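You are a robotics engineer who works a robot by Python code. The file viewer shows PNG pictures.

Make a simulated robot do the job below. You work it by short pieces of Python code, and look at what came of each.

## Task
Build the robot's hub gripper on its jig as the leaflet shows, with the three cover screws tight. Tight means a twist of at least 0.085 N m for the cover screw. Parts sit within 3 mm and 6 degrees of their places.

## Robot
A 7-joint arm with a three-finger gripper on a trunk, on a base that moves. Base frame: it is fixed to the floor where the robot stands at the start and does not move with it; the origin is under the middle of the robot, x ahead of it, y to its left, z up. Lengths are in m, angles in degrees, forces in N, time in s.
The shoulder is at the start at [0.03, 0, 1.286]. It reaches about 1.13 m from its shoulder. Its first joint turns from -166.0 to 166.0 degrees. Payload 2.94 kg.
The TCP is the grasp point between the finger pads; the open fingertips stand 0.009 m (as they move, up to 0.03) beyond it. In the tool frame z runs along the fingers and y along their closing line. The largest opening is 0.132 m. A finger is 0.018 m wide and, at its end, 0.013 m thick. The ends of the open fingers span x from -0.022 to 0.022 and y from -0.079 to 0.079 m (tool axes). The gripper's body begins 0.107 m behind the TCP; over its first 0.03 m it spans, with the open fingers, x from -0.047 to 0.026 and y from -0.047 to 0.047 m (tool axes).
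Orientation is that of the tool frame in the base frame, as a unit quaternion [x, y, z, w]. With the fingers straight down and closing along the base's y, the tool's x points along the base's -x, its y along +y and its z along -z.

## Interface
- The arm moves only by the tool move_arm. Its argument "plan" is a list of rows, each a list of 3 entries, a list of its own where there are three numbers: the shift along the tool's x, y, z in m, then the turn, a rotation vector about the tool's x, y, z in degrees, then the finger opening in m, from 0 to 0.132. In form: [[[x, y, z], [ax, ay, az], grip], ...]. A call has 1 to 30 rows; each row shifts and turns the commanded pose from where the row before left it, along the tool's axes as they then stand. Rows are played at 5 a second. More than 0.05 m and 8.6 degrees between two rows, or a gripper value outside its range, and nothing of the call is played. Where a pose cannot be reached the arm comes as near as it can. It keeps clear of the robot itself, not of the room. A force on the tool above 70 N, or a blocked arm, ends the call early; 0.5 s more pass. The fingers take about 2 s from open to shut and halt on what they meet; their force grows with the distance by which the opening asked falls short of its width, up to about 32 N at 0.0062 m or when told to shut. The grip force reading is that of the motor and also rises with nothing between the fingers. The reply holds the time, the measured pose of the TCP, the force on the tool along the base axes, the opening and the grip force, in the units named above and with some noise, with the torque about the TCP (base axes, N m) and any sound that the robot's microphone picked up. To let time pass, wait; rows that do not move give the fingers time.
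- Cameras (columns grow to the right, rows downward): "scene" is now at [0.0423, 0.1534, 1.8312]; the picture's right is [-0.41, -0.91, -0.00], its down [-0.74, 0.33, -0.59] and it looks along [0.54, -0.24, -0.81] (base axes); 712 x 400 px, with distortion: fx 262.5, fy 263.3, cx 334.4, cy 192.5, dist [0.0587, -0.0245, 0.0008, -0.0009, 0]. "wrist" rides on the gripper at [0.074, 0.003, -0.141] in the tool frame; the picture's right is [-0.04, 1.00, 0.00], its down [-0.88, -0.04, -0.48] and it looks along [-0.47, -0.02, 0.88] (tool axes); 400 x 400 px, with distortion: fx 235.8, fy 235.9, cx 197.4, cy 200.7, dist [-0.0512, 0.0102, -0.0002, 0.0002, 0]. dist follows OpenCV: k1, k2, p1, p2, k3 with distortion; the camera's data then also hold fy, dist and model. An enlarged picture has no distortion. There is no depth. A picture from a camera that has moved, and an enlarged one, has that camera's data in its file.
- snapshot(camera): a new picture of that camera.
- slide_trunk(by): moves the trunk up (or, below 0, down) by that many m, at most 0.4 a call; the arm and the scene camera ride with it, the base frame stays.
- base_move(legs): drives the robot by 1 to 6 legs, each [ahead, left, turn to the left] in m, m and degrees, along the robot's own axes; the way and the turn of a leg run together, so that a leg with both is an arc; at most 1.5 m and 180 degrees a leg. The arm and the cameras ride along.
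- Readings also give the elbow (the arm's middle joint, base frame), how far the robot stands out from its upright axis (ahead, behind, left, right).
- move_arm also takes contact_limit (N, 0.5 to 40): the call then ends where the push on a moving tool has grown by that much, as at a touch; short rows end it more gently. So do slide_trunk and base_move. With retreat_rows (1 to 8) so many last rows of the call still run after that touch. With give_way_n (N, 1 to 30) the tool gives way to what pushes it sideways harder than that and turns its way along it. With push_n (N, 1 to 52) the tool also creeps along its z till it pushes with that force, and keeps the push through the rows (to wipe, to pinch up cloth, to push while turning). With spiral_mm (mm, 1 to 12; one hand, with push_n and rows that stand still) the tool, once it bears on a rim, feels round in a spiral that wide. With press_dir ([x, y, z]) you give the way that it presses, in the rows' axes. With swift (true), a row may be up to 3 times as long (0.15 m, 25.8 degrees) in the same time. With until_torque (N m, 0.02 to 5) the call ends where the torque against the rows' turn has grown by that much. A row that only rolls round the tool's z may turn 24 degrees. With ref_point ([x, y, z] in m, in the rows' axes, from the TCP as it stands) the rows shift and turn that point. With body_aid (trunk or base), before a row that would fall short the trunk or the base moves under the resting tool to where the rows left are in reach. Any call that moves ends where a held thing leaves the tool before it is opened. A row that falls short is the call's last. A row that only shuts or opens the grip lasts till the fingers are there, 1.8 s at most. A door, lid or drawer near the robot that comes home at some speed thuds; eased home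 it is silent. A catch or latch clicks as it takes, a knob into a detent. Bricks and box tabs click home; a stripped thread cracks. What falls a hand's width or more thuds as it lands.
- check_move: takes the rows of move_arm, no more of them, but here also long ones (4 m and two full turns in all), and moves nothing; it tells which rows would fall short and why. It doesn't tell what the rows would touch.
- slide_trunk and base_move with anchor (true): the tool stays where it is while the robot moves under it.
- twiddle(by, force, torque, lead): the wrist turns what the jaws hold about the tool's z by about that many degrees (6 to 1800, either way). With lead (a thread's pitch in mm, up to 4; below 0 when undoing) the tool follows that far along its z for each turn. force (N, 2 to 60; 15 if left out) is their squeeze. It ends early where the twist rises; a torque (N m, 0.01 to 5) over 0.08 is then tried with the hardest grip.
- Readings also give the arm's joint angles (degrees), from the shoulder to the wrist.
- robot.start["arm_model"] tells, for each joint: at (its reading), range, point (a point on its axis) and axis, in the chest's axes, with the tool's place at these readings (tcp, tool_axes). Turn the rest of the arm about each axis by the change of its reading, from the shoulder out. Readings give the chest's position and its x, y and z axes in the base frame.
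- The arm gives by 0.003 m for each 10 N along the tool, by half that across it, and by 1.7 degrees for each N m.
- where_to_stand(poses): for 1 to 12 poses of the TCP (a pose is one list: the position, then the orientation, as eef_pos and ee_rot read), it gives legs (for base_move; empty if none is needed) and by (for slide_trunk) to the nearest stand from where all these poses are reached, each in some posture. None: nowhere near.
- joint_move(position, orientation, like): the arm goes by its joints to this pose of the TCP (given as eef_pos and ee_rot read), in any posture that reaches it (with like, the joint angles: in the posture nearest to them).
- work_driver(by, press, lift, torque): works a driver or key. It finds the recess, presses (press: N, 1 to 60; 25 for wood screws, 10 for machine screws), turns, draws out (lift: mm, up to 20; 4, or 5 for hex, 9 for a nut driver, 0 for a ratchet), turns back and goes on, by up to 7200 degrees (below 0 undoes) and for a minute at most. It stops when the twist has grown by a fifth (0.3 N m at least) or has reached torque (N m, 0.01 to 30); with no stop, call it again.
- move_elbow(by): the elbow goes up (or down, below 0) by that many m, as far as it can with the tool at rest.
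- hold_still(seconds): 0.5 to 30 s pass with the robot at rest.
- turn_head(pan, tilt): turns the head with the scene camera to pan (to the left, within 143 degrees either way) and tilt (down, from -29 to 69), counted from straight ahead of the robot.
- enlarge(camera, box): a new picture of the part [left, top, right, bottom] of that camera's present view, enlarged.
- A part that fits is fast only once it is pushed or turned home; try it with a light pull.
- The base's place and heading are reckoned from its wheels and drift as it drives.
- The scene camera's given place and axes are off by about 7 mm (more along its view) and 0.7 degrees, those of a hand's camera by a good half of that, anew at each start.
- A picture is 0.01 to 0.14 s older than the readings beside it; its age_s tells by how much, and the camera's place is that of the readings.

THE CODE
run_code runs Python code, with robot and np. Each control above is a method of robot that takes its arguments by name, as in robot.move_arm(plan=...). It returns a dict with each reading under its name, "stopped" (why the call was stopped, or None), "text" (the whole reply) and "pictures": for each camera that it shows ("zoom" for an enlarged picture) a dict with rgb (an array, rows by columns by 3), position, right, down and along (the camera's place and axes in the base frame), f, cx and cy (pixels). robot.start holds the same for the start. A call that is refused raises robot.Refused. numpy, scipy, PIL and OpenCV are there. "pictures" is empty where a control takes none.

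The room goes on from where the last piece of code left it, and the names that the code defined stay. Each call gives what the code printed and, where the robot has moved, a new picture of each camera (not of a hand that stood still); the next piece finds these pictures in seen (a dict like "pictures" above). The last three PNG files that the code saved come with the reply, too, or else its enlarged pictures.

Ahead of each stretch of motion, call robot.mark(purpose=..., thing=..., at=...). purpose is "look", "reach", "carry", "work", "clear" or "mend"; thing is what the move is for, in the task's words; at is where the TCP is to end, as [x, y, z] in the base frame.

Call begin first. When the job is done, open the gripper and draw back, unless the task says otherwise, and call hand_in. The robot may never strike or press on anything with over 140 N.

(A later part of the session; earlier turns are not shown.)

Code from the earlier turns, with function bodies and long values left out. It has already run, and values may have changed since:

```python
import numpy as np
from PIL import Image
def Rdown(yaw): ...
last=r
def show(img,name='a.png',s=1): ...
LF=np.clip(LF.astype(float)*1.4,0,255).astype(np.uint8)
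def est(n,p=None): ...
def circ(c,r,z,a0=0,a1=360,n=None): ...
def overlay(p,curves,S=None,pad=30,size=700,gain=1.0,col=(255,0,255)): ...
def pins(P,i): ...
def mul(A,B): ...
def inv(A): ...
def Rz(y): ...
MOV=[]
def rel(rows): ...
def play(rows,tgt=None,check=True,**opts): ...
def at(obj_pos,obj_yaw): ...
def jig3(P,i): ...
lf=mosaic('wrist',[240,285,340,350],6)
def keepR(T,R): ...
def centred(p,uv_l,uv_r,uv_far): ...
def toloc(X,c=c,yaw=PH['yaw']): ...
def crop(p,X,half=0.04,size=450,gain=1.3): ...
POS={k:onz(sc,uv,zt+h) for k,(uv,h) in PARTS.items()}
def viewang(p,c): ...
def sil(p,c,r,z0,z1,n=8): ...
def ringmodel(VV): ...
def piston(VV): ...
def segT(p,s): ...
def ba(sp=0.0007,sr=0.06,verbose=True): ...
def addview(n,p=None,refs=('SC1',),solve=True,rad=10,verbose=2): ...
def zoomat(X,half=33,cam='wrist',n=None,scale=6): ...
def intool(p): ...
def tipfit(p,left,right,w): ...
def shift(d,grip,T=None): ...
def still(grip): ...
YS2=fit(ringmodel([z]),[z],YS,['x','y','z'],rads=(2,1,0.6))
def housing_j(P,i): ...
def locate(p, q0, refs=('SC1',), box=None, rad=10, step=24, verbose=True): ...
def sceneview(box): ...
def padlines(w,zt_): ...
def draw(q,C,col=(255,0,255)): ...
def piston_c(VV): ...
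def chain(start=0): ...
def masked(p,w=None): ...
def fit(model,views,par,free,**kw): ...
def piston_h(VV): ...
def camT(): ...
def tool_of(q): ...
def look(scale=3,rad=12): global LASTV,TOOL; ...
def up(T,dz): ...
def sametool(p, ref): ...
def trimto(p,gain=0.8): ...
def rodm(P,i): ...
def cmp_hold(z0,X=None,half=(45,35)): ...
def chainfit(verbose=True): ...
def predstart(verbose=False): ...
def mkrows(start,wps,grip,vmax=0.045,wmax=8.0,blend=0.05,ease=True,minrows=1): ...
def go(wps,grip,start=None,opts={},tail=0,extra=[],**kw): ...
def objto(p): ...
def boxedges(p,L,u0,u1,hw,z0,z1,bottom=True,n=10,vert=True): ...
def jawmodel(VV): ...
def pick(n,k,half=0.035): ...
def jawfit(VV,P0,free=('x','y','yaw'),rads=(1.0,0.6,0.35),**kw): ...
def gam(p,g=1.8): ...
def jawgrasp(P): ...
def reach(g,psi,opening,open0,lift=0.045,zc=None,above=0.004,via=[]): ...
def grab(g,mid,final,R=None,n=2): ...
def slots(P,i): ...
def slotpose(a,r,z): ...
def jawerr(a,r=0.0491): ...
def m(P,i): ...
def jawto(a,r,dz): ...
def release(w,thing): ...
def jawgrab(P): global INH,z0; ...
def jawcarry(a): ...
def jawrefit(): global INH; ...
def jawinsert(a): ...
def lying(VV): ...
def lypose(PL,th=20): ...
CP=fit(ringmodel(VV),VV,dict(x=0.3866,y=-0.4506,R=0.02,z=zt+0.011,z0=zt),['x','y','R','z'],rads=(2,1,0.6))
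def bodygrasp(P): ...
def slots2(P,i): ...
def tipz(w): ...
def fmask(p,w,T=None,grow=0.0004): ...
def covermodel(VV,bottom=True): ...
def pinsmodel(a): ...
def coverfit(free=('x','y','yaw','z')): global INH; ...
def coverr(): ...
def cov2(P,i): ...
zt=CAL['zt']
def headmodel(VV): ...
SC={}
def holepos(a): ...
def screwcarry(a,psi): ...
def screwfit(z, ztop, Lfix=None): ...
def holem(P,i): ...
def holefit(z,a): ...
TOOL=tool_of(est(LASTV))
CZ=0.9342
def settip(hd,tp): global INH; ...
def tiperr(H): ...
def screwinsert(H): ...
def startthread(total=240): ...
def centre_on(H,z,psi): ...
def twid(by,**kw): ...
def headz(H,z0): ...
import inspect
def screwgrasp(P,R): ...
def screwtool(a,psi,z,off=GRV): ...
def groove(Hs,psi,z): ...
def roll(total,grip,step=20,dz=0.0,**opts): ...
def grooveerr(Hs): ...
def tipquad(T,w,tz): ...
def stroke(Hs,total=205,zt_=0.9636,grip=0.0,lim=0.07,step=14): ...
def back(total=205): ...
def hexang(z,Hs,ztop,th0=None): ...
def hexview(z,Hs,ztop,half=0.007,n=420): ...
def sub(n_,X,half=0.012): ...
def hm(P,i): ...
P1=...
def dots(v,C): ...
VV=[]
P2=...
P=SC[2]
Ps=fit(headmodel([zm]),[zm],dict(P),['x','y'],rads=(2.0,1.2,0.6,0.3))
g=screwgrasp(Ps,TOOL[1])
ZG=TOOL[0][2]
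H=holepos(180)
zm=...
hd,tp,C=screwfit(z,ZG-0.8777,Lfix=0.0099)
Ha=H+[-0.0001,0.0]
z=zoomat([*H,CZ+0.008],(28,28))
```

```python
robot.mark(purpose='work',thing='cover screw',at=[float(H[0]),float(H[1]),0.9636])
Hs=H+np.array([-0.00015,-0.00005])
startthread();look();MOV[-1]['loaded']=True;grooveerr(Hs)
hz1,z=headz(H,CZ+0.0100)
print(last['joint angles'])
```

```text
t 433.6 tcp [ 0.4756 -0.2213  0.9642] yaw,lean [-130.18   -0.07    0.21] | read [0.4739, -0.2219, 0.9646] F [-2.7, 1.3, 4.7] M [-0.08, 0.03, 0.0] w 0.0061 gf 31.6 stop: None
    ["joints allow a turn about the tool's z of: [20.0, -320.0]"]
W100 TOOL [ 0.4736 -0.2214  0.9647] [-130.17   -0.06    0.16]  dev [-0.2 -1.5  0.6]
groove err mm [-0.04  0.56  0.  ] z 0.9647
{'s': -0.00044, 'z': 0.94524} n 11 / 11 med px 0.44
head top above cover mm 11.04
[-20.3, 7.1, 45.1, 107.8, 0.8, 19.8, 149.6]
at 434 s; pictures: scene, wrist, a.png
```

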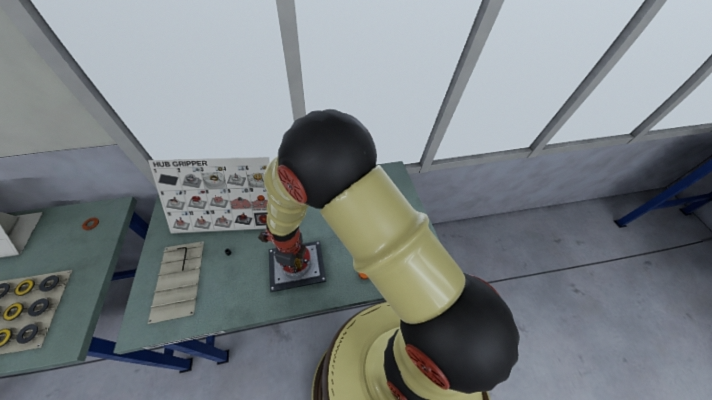

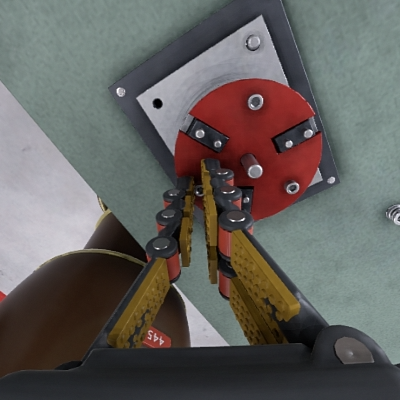

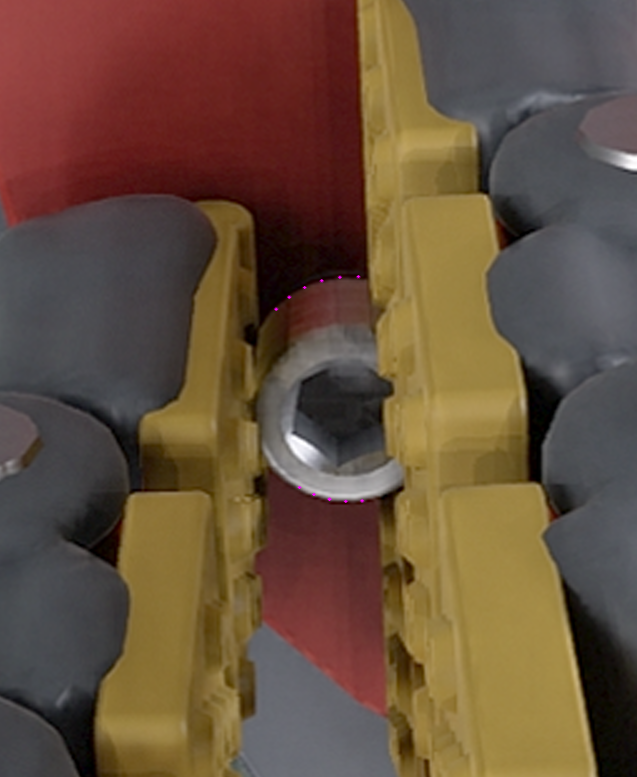

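```python
def back(total=300,up=0.0016,e=(0,0,0)):
    s=TOOL[1].inv().apply([e[0],e[1],up]).tolist()
    r=roll(-total,0.013,pre=[[s,[0,0,0],0.013],still(0.013)],step=23);look();grooveerr(Hs);return r
r=back(300,up=0.0024,e=(-0.0003,0.0005,0))
hz,z=headz(H,CZ+0.0096);print(last['joint angles'])
```

```text
t 437.5 tcp [ 0.4755 -0.2209  0.9656] yaw,lean [170.33  -0.26  -0.01] | read [0.4751, -0.2217, 0.9661] F [0.3, -0.3, -0.2] M [0.01, 0.0, -0.01] w 0.0131 gf 0.0 stop: None
    ["joints allow a turn about the tool's z of: [320.0, -20.0]"]
W101 TOOL [ 0.4751 -0.2204  0.9656] [170.21  -0.25  -0.  ]  dev [ 0.8 -2.   0.1]
groove err mm [ 0.12 -0.18  0.  ] z 0.9656
{'s': -0.00057, 'z': 0.94452} n 32 / 32 med px 0.42
head top above cover mm 10.32
[-20.5, 6.9, 45.3, 107.4, 0.4, 20.3, -150.3]
at 437 s; pictures: scene, wrist, a.png
```

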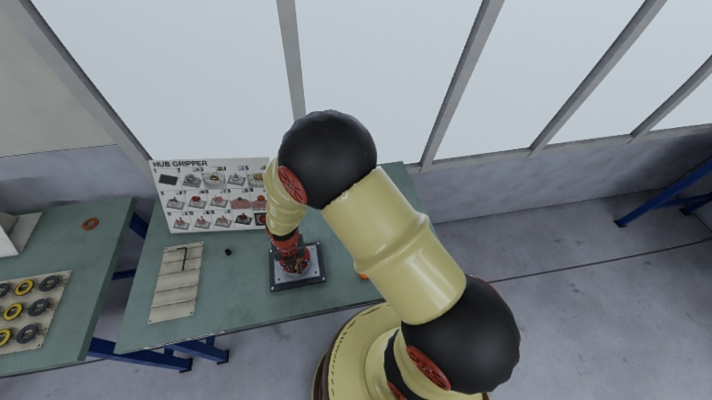

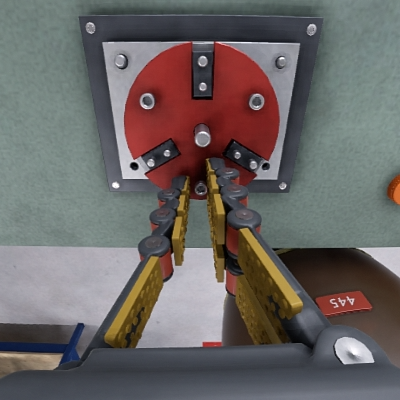

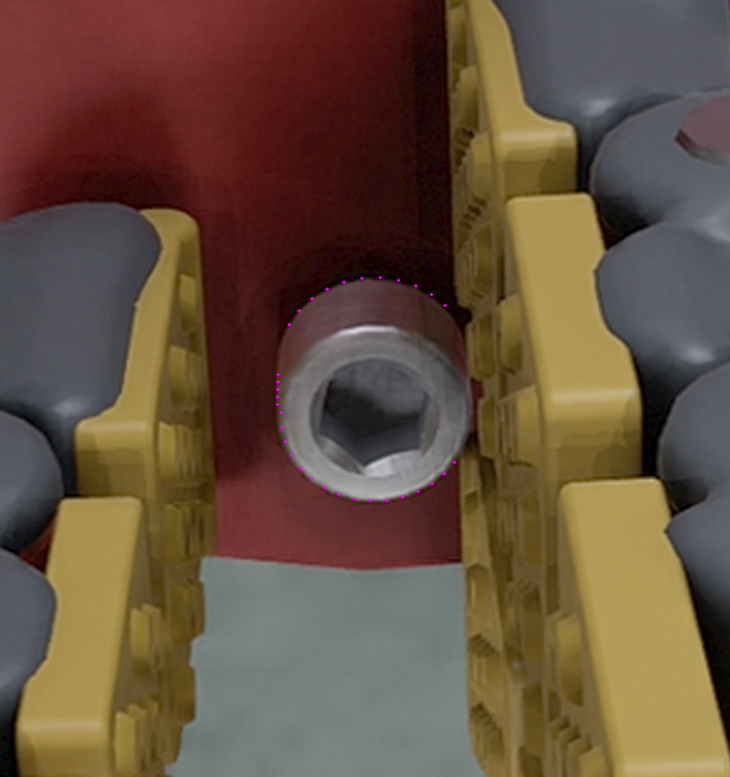

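```python
def localoff():
    # offset of this view, from the two seated screws
    out=[]
    for Pk in (P1,P2):
        v=masked(zoomat([Pk['x'],Pk['y'],CZ+0.004],(22,22)))
        global VV;VV=[v]
        Q=fit(hm,VV,dict(Pk,z=CZ+0.0066,zb=CZ+0.0001),['x','y'],rads=(0.9,0.5,0.3),verbose=False);out.append([Q['x']-Pk['x'],Q['y']-Pk['y']])
    print('view offset mm',np.round(np.array(out)*1e3,2).tolist());return np.mean(out,0)
o=localoff()
def stroke(Hs,total=205,zt_=0.9636,grip=0.0,lim=0.07,step=14,dz=0.0):
    e=grooveerr(Hs)*0.75;e[2]=(zt_-TOOL[0][2])
    pre=[still(0.0085),shift(e,0.0085),still(grip)] if zt_<0.9642 else [shift(e,0.013),still(grip)]
    r=roll(total,grip,pre=pre,until_torque=lim,step=step,dz=dz);look();grooveerr(Hs);return r
Hs2=Hs+[0,-0.0002]
r=stroke(Hs2,310,zt_=0.9647,step=21,dz=0.0009,lim=0.08)
if not r['stopped']:
    back(310,up=0.0016);o=localoff();hz,z=headz(H+o,CZ+0.0092)
```

```text
view offset mm [[0.03, -0.32], [-0.02, -0.37]]
groove err mm [ 0.12 -0.38  0.  ] z 0.9656
t 442.0 tcp [ 0.4756 -0.2212  0.9645] yaw,lean [-140.31    0.02    0.09] | read [0.4737, -0.2219, 0.9657] F [1.8, -3.8, 0.6] M [-0.15, -0.01, 0.0] w 0.0063 gf 31.9 stop: None
    ["joints allow a turn about the tool's z of: [10.0, -330.0]"]
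W102 TOOL [ 0.4738 -0.2212  0.9641] [-140.06   -0.02    0.07]  dev [-0.1 -1.4 -0.3]
groove err mm [0.01 0.31 0.  ] z 0.9641
t 445.8 tcp [ 0.4755 -0.2213  0.9656] yaw,lean [170.1   -0.13   0.14] | read [0.4737, -0.2219, 0.9655] F [-0.6, 0.4, 0.8] M [-0.01, -0.01, 0.04] w 0.0129 gf 0.1 stop: None
    ["joints allow a turn about the tool's z of: [320.0, -20.0]"]
W103 TOOL [ 0.4747 -0.2209  0.9648] [170.12  -0.11   0.09]  dev [ 0.3 -1.7 -0.6]
groove err mm [0.54 0.31 0.  ] z 0.9648
view offset mm [[0.01, -0.32], [-0.03, -0.37]]
{'s': -0.00021, 'z': 0.94376} n 32 / 32 med px 0.59
head top above cover mm 9.56
at 446 s; pictures: scene, wrist, a.png
```

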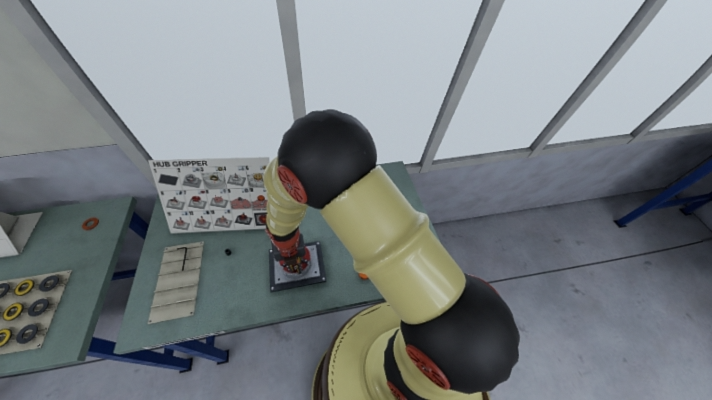

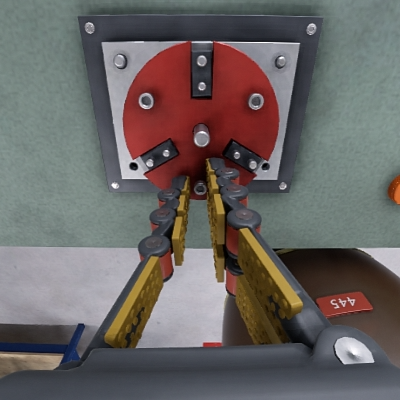

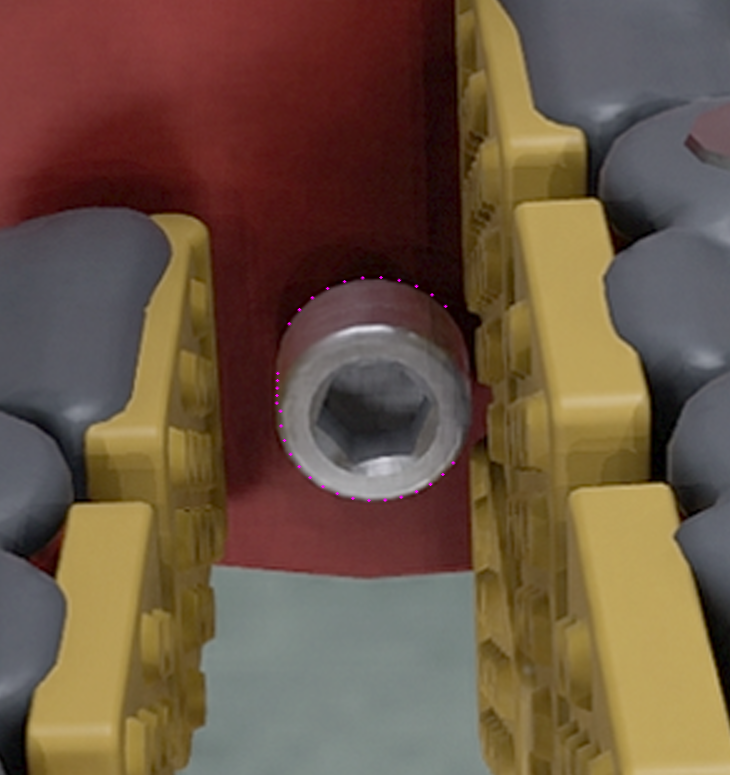

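```python
for k in range(2):
    r=stroke(Hs2,310,zt_=0.9644,step=21,dz=0.0007,lim=0.08)
    if r['stopped'] or np.linalg.norm(last['force'])>9: break
    back(310,up=0.0018);o=localoff();hz,z=headz(H+o,CZ+0.0087-0.00086*k)
```

```text
groove err mm [0.54 0.11 0.  ] z 0.9648
t 450.9 tcp [ 0.4756 -0.2213  0.9639] yaw,lean [-139.97   -0.21   -0.05] | read [0.4737, -0.2222, 0.9624] F [-2.2, 0.2, -1.4] M [0.01, 0.01, -0.02] w 0.0062 gf 31.2 stop: None
    ["joints allow a turn about the tool's z of: [10.0, -330.0]"]
W104 TOOL [ 0.4739 -0.2209  0.9636] [-140.02   -0.18    0.02]  dev [ 0.  -1.6 -0. ]
groove err mm [-0.04  0.04  0.  ] z 0.9636
t 455.5 tcp [ 0.4772 -0.2216  0.9655] yaw,lean [169.95   0.03   0.24] | read [0.4764, -0.2201, 0.966] F [0.2, 0.1, 0.3] M [0.02, -0.01, -0.01] w 0.0126 gf 0.0 stop: None
    ["joints allow a turn about the tool's z of: [320.0, -20.0]"]
W105 TOOL [ 0.4761 -0.2204  0.9658] [169.92  -0.08   0.14]  dev [ 0.4 -1.   0.3]
groove err mm [-0.91 -0.11  0.  ] z 0.9658
view offset mm [[-0.1, -0.14], [-0.04, -0.26]]
{'s': -5e-05, 'z': 0.94283} n 30 / 30 med px 0.51
head top above cover mm 8.63
groove err mm [-0.91 -0.31  0.  ] z 0.9658
t 460.1 tcp [ 0.4743 -0.2199  0.9638] yaw,lean [-140.34    0.07   -0.18] | read [0.4735, -0.2212, 0.9655] F [1.8, -2.2, 0.9] M [0.02, -0.08, 0.02] w 0.0046 gf 30.8 stop: None
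    ["joints allow a turn about the tool's z of: [10.0, -330.0]"]
W106 TOOL [ 0.4736 -0.2206  0.9642] [-140.19    0.09   -0.2 ]  dev [ 0.9 -2.1  0.6]
groove err mm [ 0.25 -0.33  0.  ] z 0.9642
t 463.8 tcp [ 0.4768 -0.2215  0.9668] yaw,lean [170.09  -0.16  -0.1 ] | read [0.4753, -0.2212, 0.9678] F [-0.1, 0.5, -0.1] M [0.0, -0.02, -0.03] w 0.0131 gf 0.1 stop: None
    ["joints allow a turn about the tool's z of: [320.0, -20.0]"]
W107 TOOL [ 0.4753 -0.2203  0.9668] [170.06  -0.23  -0.09]  dev [-0.1 -1.2  0. ]
groove err mm [-0.03 -0.25  0.  ] z 0.9668
view offset mm [[-0.15, -0.16], [-0.0, -0.26]]
{'s': -0.00011, 'z': 0.9422} n 31 / 31 med px 0.62
head top above cover mm 8.0
at 464 s; pictures: scene, wrist, a.png
```

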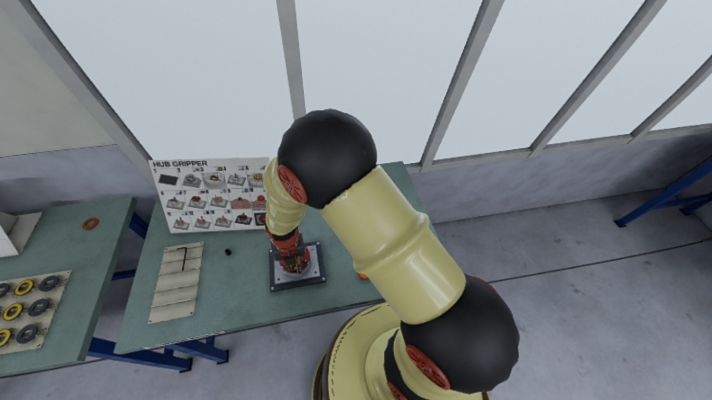

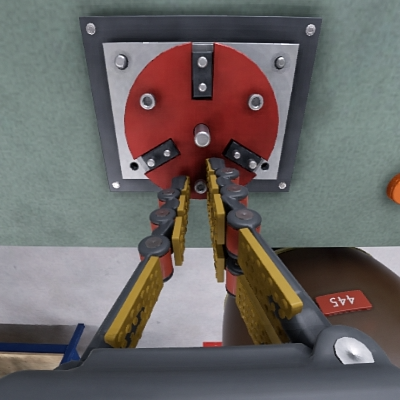

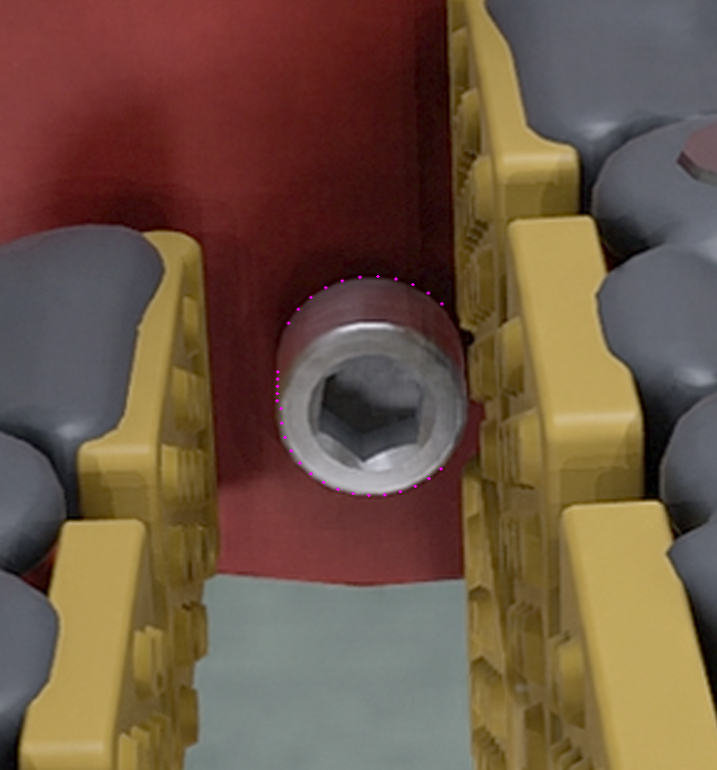

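```python
r=stroke(Hs2,310,zt_=0.9636,step=12,lim=0.07)
if not r['stopped'] and np.linalg.norm(last['force'])<9:
    back(310,up=0.0015);o=localoff()
hz,z=headz(H+o,CZ+0.0072)
```

```text
groove err mm [-0.03 -0.45  0.  ] z 0.9668
t 467.6 tcp [ 0.4767 -0.2224  0.963 ] yaw,lean [87.65 -0.01 -0.12] | read [0.4764, -0.2216, 0.9642] F [0.8, -0.1, 0.2] M [-0.04, -0.03, 0.0] w 0.0059 gf 31.0 stop: stopped in row 12: the torque grew by the amount asked; the commanded pose is now the measured one
    ["joints allow a turn about the tool's z of: [240.0, -100.0]", 'stopped in row 12: the torque grew by the amount asked; the commanded pose is now the measured one']
W108 TOOL [ 0.4763 -0.2225  0.9632] [87.68 -0.11 -0.01]  dev [-0.2 -2.3  0.2]
groove err mm [ 0.02 -0.14  0.  ] z 0.9632
{'s': -0.00043, 'z': 0.94188} n 10 / 10 med px 0.33
head top above cover mm 7.68
at 468 s; pictures: scene, wrist, a.png
```

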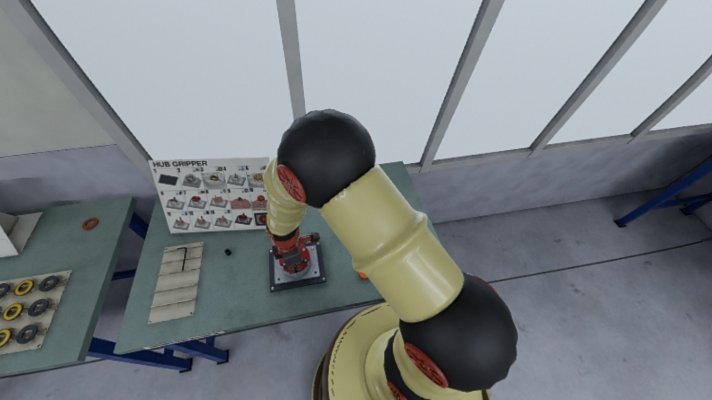

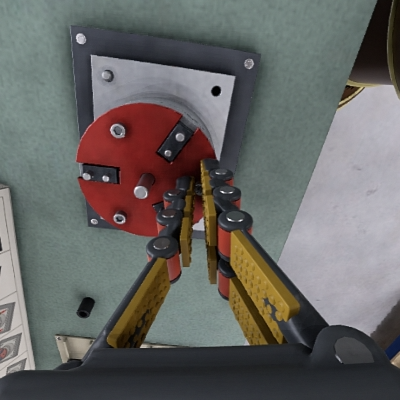

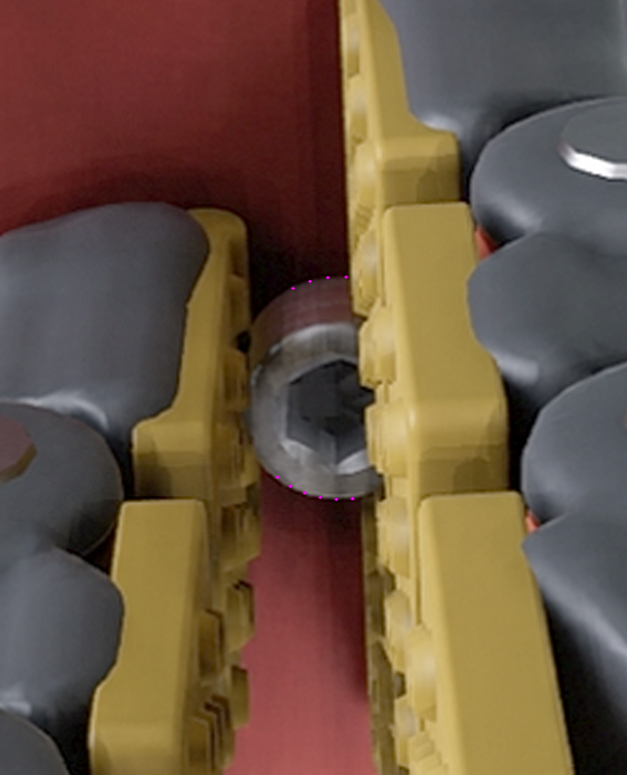

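```python
z_before=z
r=roll(225,0.0,step=10,pre=[[[0,0,-0.0005],[0,0,0],0.0]],until_torque=0.07);look();grooveerr(Hs2)
hz,z=headz(H,CZ+0.0072)
```

```text
t 469.1 tcp [ 0.4767 -0.2241  0.9628] yaw,lean [65.67 -0.13  0.01] | read [0.4758, -0.2232, 0.9632] F [-1.4, 1.5, 0.5] M [-0.02, -0.03, -0.03] w 0.0055 gf 31.6 stop: stopped in row 5: the torque grew by the amount asked; the commanded pose is now the measured one
    ["joints allow a turn about the tool's z of: [210.0, -120.0]", 'stopped in row 5: the torque grew by the amount asked; the commanded pose is now the measured one']
W109 TOOL [ 0.4761 -0.2232  0.9632] [65.71 -0.16 -0.01]  dev [-0.7 -0.5  0.5]
groove err mm [-0.03 -0.06  0.  ] z 0.9632
{'s': -0.00037, 'z': 0.94104} n 3 / 3 med px 0.02
head top above cover mm 6.84
at 469 s; pictures: scene, wrist, a.png
```

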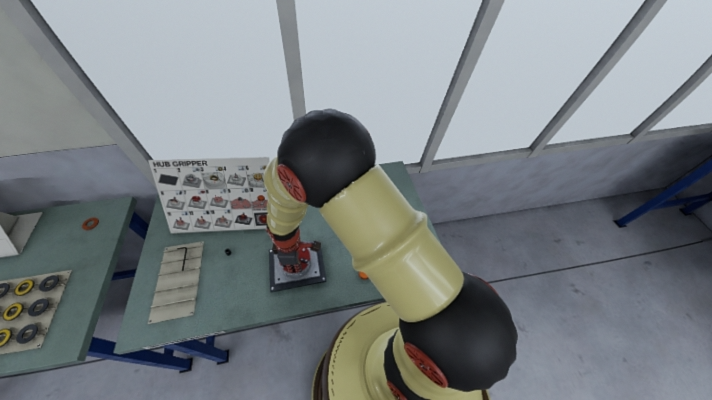

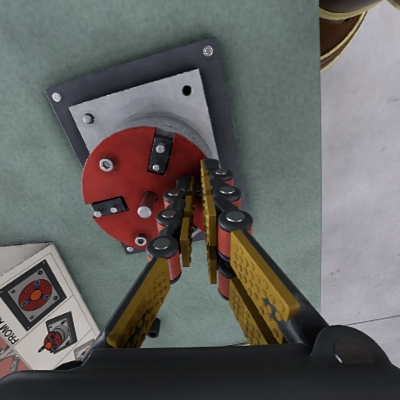

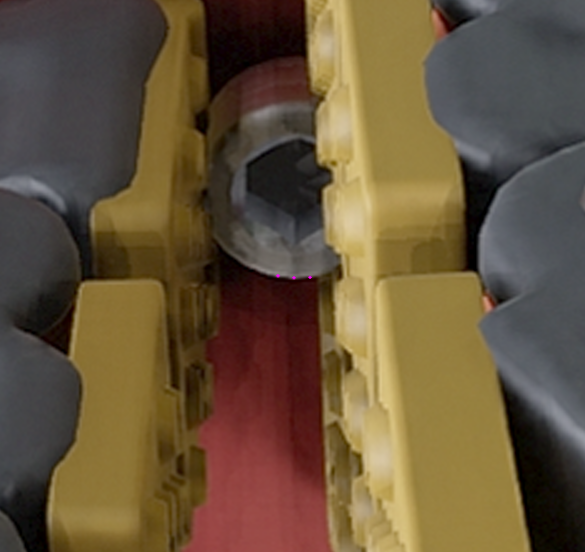

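```python
z_before2=z
r=roll(80,0.0,step=3,until_torque=0.16);look();grooveerr(Hs2);print(r['moment'])
z=zoomat([*H,CZ+0.006],(25,25))
show(np.hstack([hexview(v_,Hs,CZ+0.007,n=380) for v_ in (z_before,z_before2,z)]),'a.png',1)
```

```text
t 477.0 tcp [ 0.4747 -0.224   0.9646] yaw,lean [-13.86  -0.26   0.01] | read [0.4748, -0.2237, 0.9633] F [-2.6, -0.3, 1.7] M [0.01, 0.02, 0.01] w 0.0048 gf 30.6 stop: None
    ["joints allow a turn about the tool's z of: [130.0, -200.0]"]
W110 TOOL [ 0.4741 -0.2239  0.9635] [-13.82  -0.27  -0.03]  dev [-0.1 -0.2 -0.9]
groove err mm [-0.01  0.03  0.  ] z 0.9635
[0.01, 0.02, 0.01]
at 477 s; pictures: scene, wrist, a.png
```

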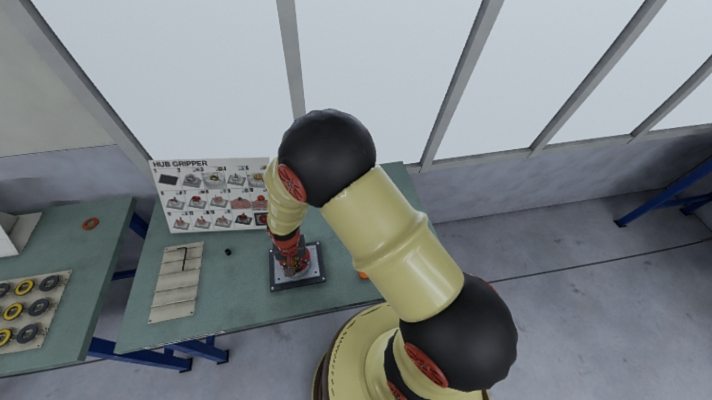

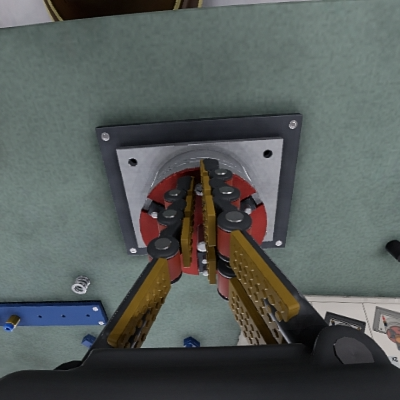

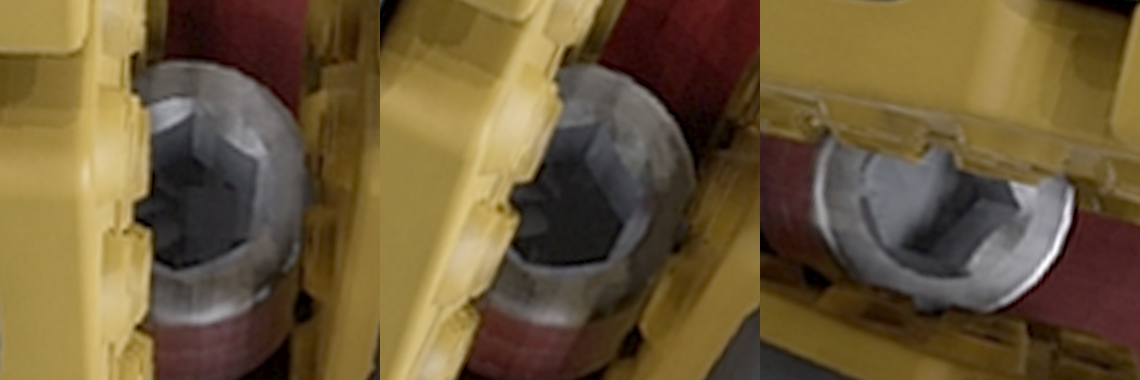

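```python
z_before=z
r=roll(126,0.0,step=7,until_torque=0.11);look();grooveerr(Hs2);print(r['moment'])
z=zoomat([*H,CZ+0.006],(25,25))
show(np.hstack([hexview(v_,Hs,CZ+0.007,n=380) for v_ in (z_before,z)]),'a.png',1)
```

```text
t 481.1 tcp [ 0.4753 -0.221   0.9628] yaw,lean [-139.98   -0.12    0.08] | read [0.4732, -0.2218, 0.9641] F [-2.4, -0.4, 3.0] M [0.06, -0.01, 0.06] w 0.0048 gf 30.7 stop: None
    ["joints allow a turn about the tool's z of: [10.0, -330.0]"]
W111 TOOL [ 0.4736 -0.2208  0.9633] [-139.94   -0.16    0.1 ]  dev [ 0.2 -1.6  0.7]
groove err mm [ 0.18 -0.06  0.  ] z 0.9633
[0.06, -0.01, 0.06]
at 481 s; pictures: scene, wrist, a.png
```

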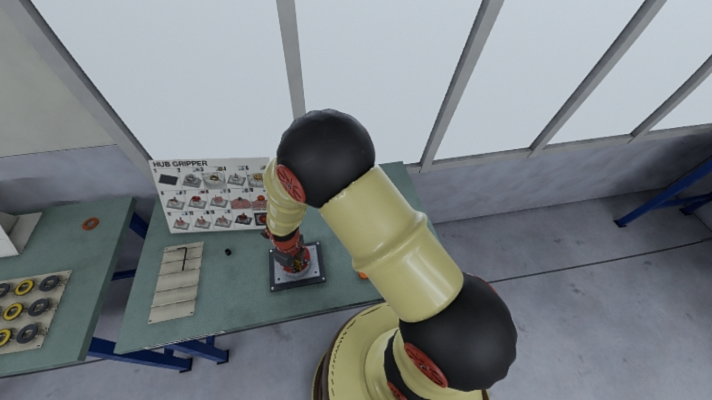

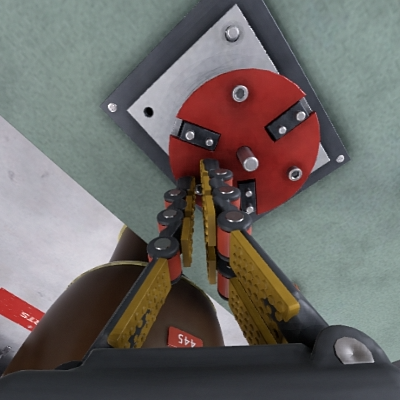

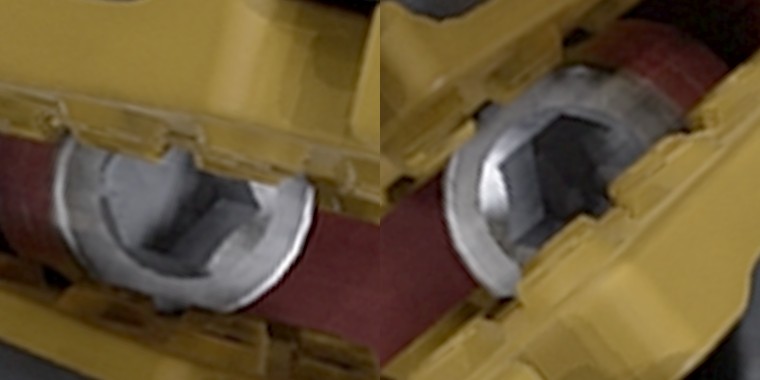

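```python
back(200,up=0.0024);hz,z=headz(H+[-0.00017,0],CZ+0.0069)
o=localoff()
```

```text
t 484.0 tcp [ 0.4759 -0.2239  0.9662] yaw,lean [60.21 -0.25 -0.08] | read [0.4751, -0.2234, 0.9666] F [-0.3, 0.0, 0.7] M [0.02, 0.0, 0.0] w 0.0129 gf 0.1 stop: None
    ["joints allow a turn about the tool's z of: [210.0, -130.0]"]
W112 TOOL [ 0.4754 -0.2239  0.9659] [60.18 -0.27 -0.07]  dev [-0.8 -1.4 -0.1]
groove err mm [0.63 0.68 0.  ] z 0.9659
{'s': -0.0001, 'z': 0.94068} n 34 / 34 med px 0.31
head top above cover mm 6.48
view offset mm [[-0.18, -0.15], [0.0, 0.0]]
at 484 s; pictures: scene, wrist, a.png
```

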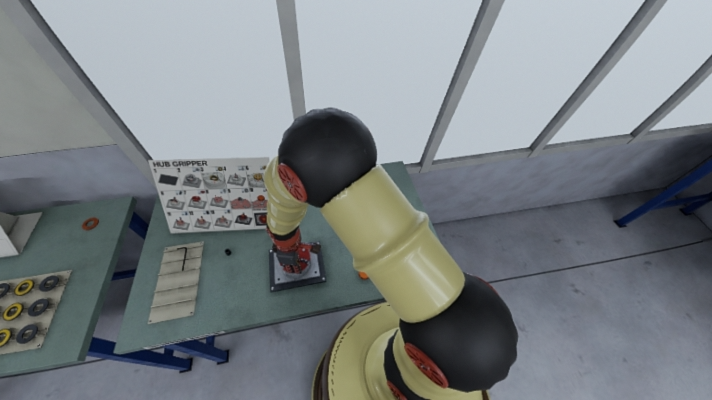

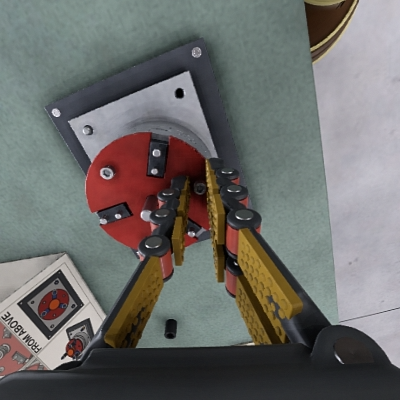

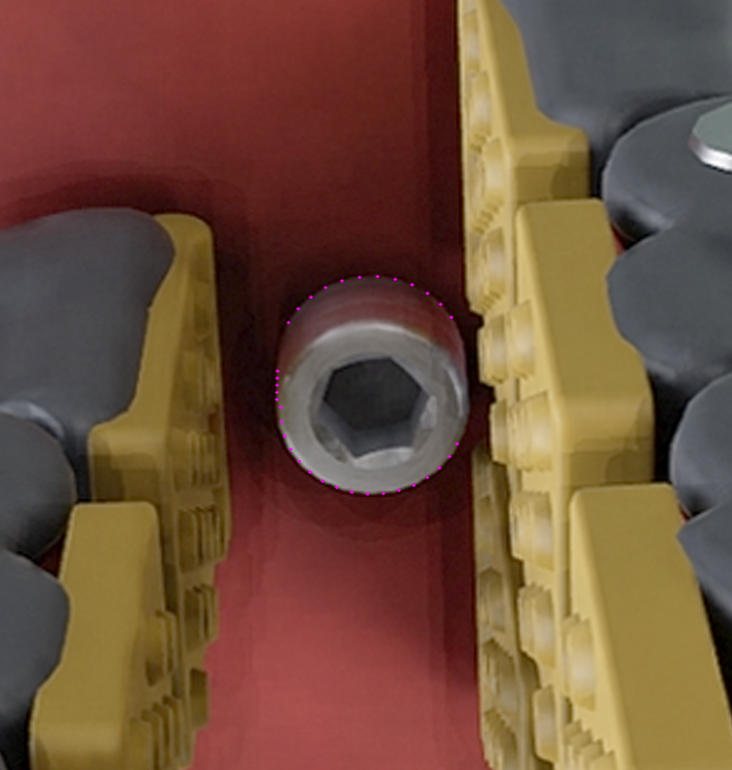

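```python
z_before=z
r=stroke(Hs2,100,zt_=0.9638,step=4,lim=0.14);print(r['moment'])
z=zoomat([*H,CZ+0.006],(25,25))
show(np.hstack([hexview(v_,Hs,CZ+0.007,n=380) for v_ in (z_before,z)]),'a.png',1)
```

```text
groove err mm [0.63 0.48 0.  ] z 0.9659
t 490.0 tcp [ 0.4765 -0.2259  0.9643] yaw,lean [17.21 -0.35  0.15] | read [0.4752, -0.2248, 0.9648] F [-3.4, -0.1, 2.4] M [-0.05, 0.1, 0.01] w 0.0051 gf 30.7 stop: stopped in row 15: the torque grew by the amount asked; the commanded pose is now the measured one
    ["joints allow a turn about the tool's z of: [170.0, -170.0]", 'stopped in row 15: the torque grew by the amount asked; the commanded pose is now the measured one']
W113 TOOL [ 0.4752 -0.2241  0.9638] [17.33 -0.37  0.17]  dev [-1.2  0.9 -0.4]
groove err mm [-0.26  0.08  0.  ] z 0.9638
[-0.05, 0.1, 0.01]
at 490 s; pictures: scene, wrist, a.png
```

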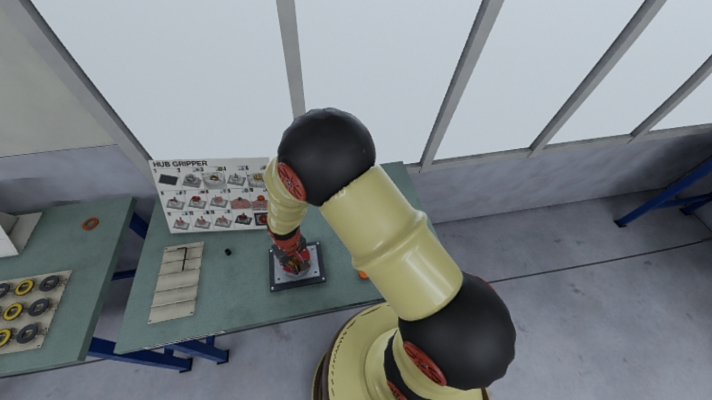

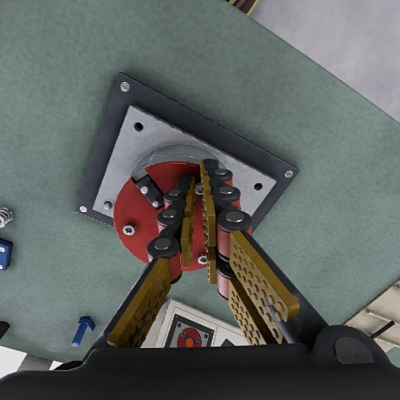

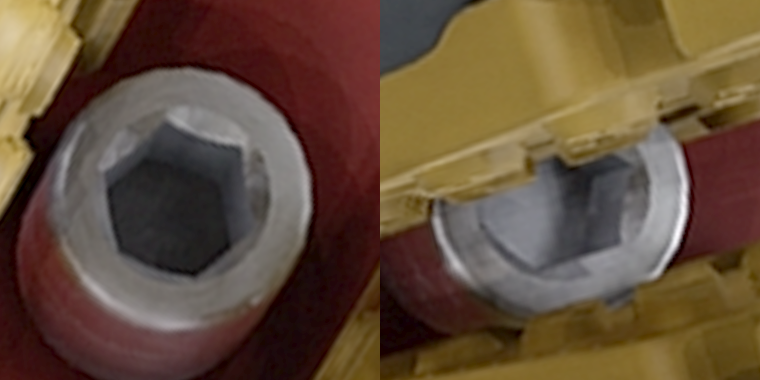

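```python
z_before=z
r=roll(12,0.0,step=3,until_torque=0.2)
def meanM(n=25):
    A=[]
    for i in range(n):
        q=robot.snapshot(camera='wrist')
        if 'moment' not in q: print(q['text']);return None
        A.append(list(q['moment'])+list(q['force'])+[q['time_s']])
    A=np.array(A);print('M',np.round(A[:,:3].mean(0),3),'sd',np.round(A[:,:3].std(0),3),'F',np.round(A[:,3:6].mean(0),2),'t',A[0,6],A[-1,6]);return A
A=meanM()
look();z=zoomat([*H,CZ+0.006],(25,25))
show(np.hstack([hexview(v_,Hs,CZ+0.007,n=450) for v_ in (z_before,z)]),'a.png',1)
```

```text
t 492.0 tcp [ 0.4754 -0.2248  0.9649] yaw,lean [ 5.6  -0.33  0.26] | read [0.475, -0.2249, 0.9651] F [-3.0, 0.4, 0.0] M [-0.02, 0.03, 0.21] w 0.0055 gf 30.9 stop: None
    ["joints allow a turn about the tool's z of: [150.0, -180.0]"]
taken
W114 TOOL [ 0.4749 -0.2241  0.964 ] [ 5.63 -0.29  0.23]  dev [-0.3  0.2 -0.7]
at 492 s; pictures: scene, wrist, a.png
```

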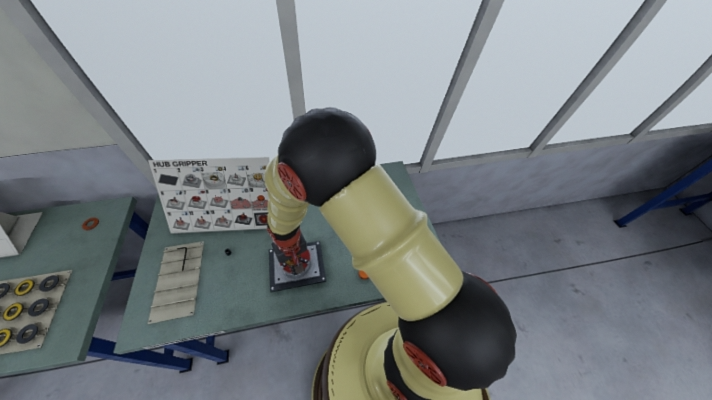

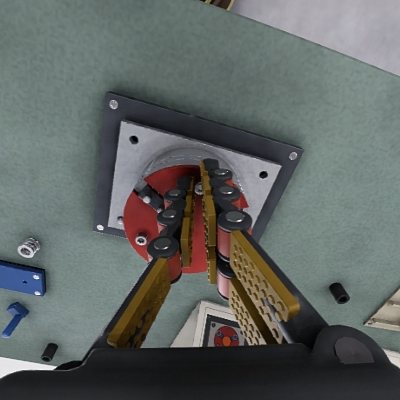

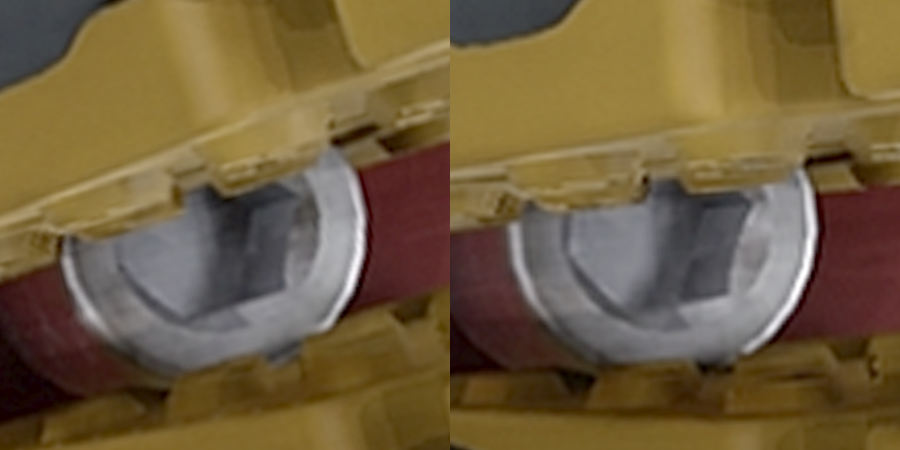

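```python
print(type(LF), getattr(LF,'shape',None), type(lf), getattr(lf,'shape',None))
img=LF if isinstance(LF,np.ndarray) else LF['rgb']
show(img,'a.png',1)
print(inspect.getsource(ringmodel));print(POS);print(YS2, CP)
X=np.array([0.605,-0.437,zt+0.008])
ims=[]
for n_ in ['W74','W95','W73','W86','W92','W114','W79','W110']:
    ims.append(crop(est(n_),X,0.022,300,1.3)['rgb'])
show(np.vstack([np.hstack(ims[:4]),np.hstack(ims[4:])]),'b.png',1)
```

```text
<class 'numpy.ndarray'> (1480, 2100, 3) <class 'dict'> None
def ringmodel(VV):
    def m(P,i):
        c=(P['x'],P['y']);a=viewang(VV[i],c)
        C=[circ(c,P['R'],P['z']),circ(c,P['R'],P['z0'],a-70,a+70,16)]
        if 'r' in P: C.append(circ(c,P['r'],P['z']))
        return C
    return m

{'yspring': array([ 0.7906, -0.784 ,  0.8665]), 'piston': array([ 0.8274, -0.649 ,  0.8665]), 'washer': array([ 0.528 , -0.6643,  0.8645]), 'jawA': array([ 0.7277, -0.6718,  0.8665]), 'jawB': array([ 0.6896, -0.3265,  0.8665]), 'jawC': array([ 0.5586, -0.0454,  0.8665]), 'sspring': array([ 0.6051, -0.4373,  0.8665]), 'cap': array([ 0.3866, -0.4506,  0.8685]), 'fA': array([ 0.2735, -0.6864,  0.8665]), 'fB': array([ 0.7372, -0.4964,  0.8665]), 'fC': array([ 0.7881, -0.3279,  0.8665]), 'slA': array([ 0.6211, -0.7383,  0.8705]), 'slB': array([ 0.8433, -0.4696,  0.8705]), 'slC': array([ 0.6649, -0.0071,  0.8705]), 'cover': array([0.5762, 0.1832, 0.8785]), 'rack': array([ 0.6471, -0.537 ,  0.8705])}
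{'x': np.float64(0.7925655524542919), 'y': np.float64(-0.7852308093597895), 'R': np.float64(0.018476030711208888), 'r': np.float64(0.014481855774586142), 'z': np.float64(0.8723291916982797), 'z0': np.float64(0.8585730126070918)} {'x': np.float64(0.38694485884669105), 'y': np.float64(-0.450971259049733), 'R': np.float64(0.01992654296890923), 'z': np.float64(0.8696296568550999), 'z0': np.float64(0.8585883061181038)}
at 492 s; pictures: b.png
```

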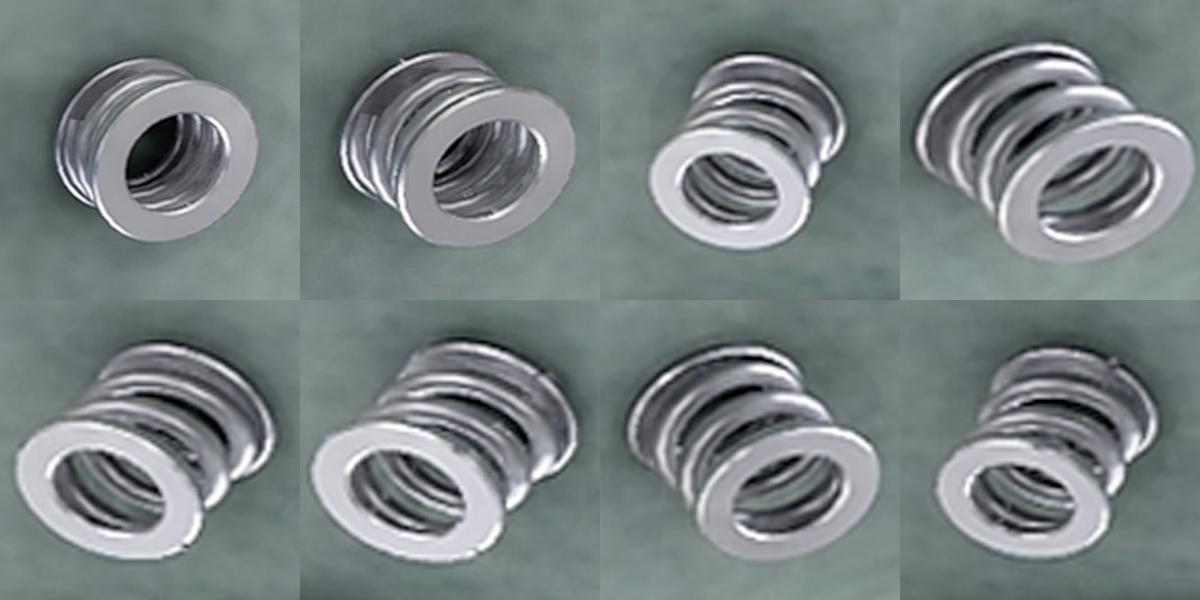

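```python
nn=['W74','W95','W73','W86','W92','W114','W79','W110']
VV=[crop(est(n_),X,0.022,300,1.0) for n_ in nn]
SS=fit(ringmodel(VV),VV,dict(x=0.6051,y=-0.4373,z=zt+0.015,z0=zt+0.0003,R=0.0105,r=0.0062),['x','y','z','R','r'],rads=(2.5,1.5,0.8,0.5,0.3),blur=1.3)
SS=fit(ringmodel(VV),VV,SS,['x','y','z','R','r','z0'],rads=(0.6,0.3),blur=1.3)
ims=[dots(VV[i],fit.curves(i)) for i in range(8)]
show(np.vstack([np.hstack(ims[:4]),np.hstack(ims[4:])]),'b.png',1)
Image.fromarray(LF).resize((1400,987),Image.LANCZOS).save('leaf.png')
```

```text
{'x': 0.60492, 'y': -0.43699, 'z': 0.87417, 'R': 0.01016, 'r': 0.00616} n 674 / 686 med px 0.6
{'x': 0.60489, 'y': -0.43698, 'z': 0.87418, 'R': 0.01017, 'r': 0.00616, 'z0': 0.85985} n 670 / 672 med px 0.43
at 492 s; pictures: b.png, leaf.png
```

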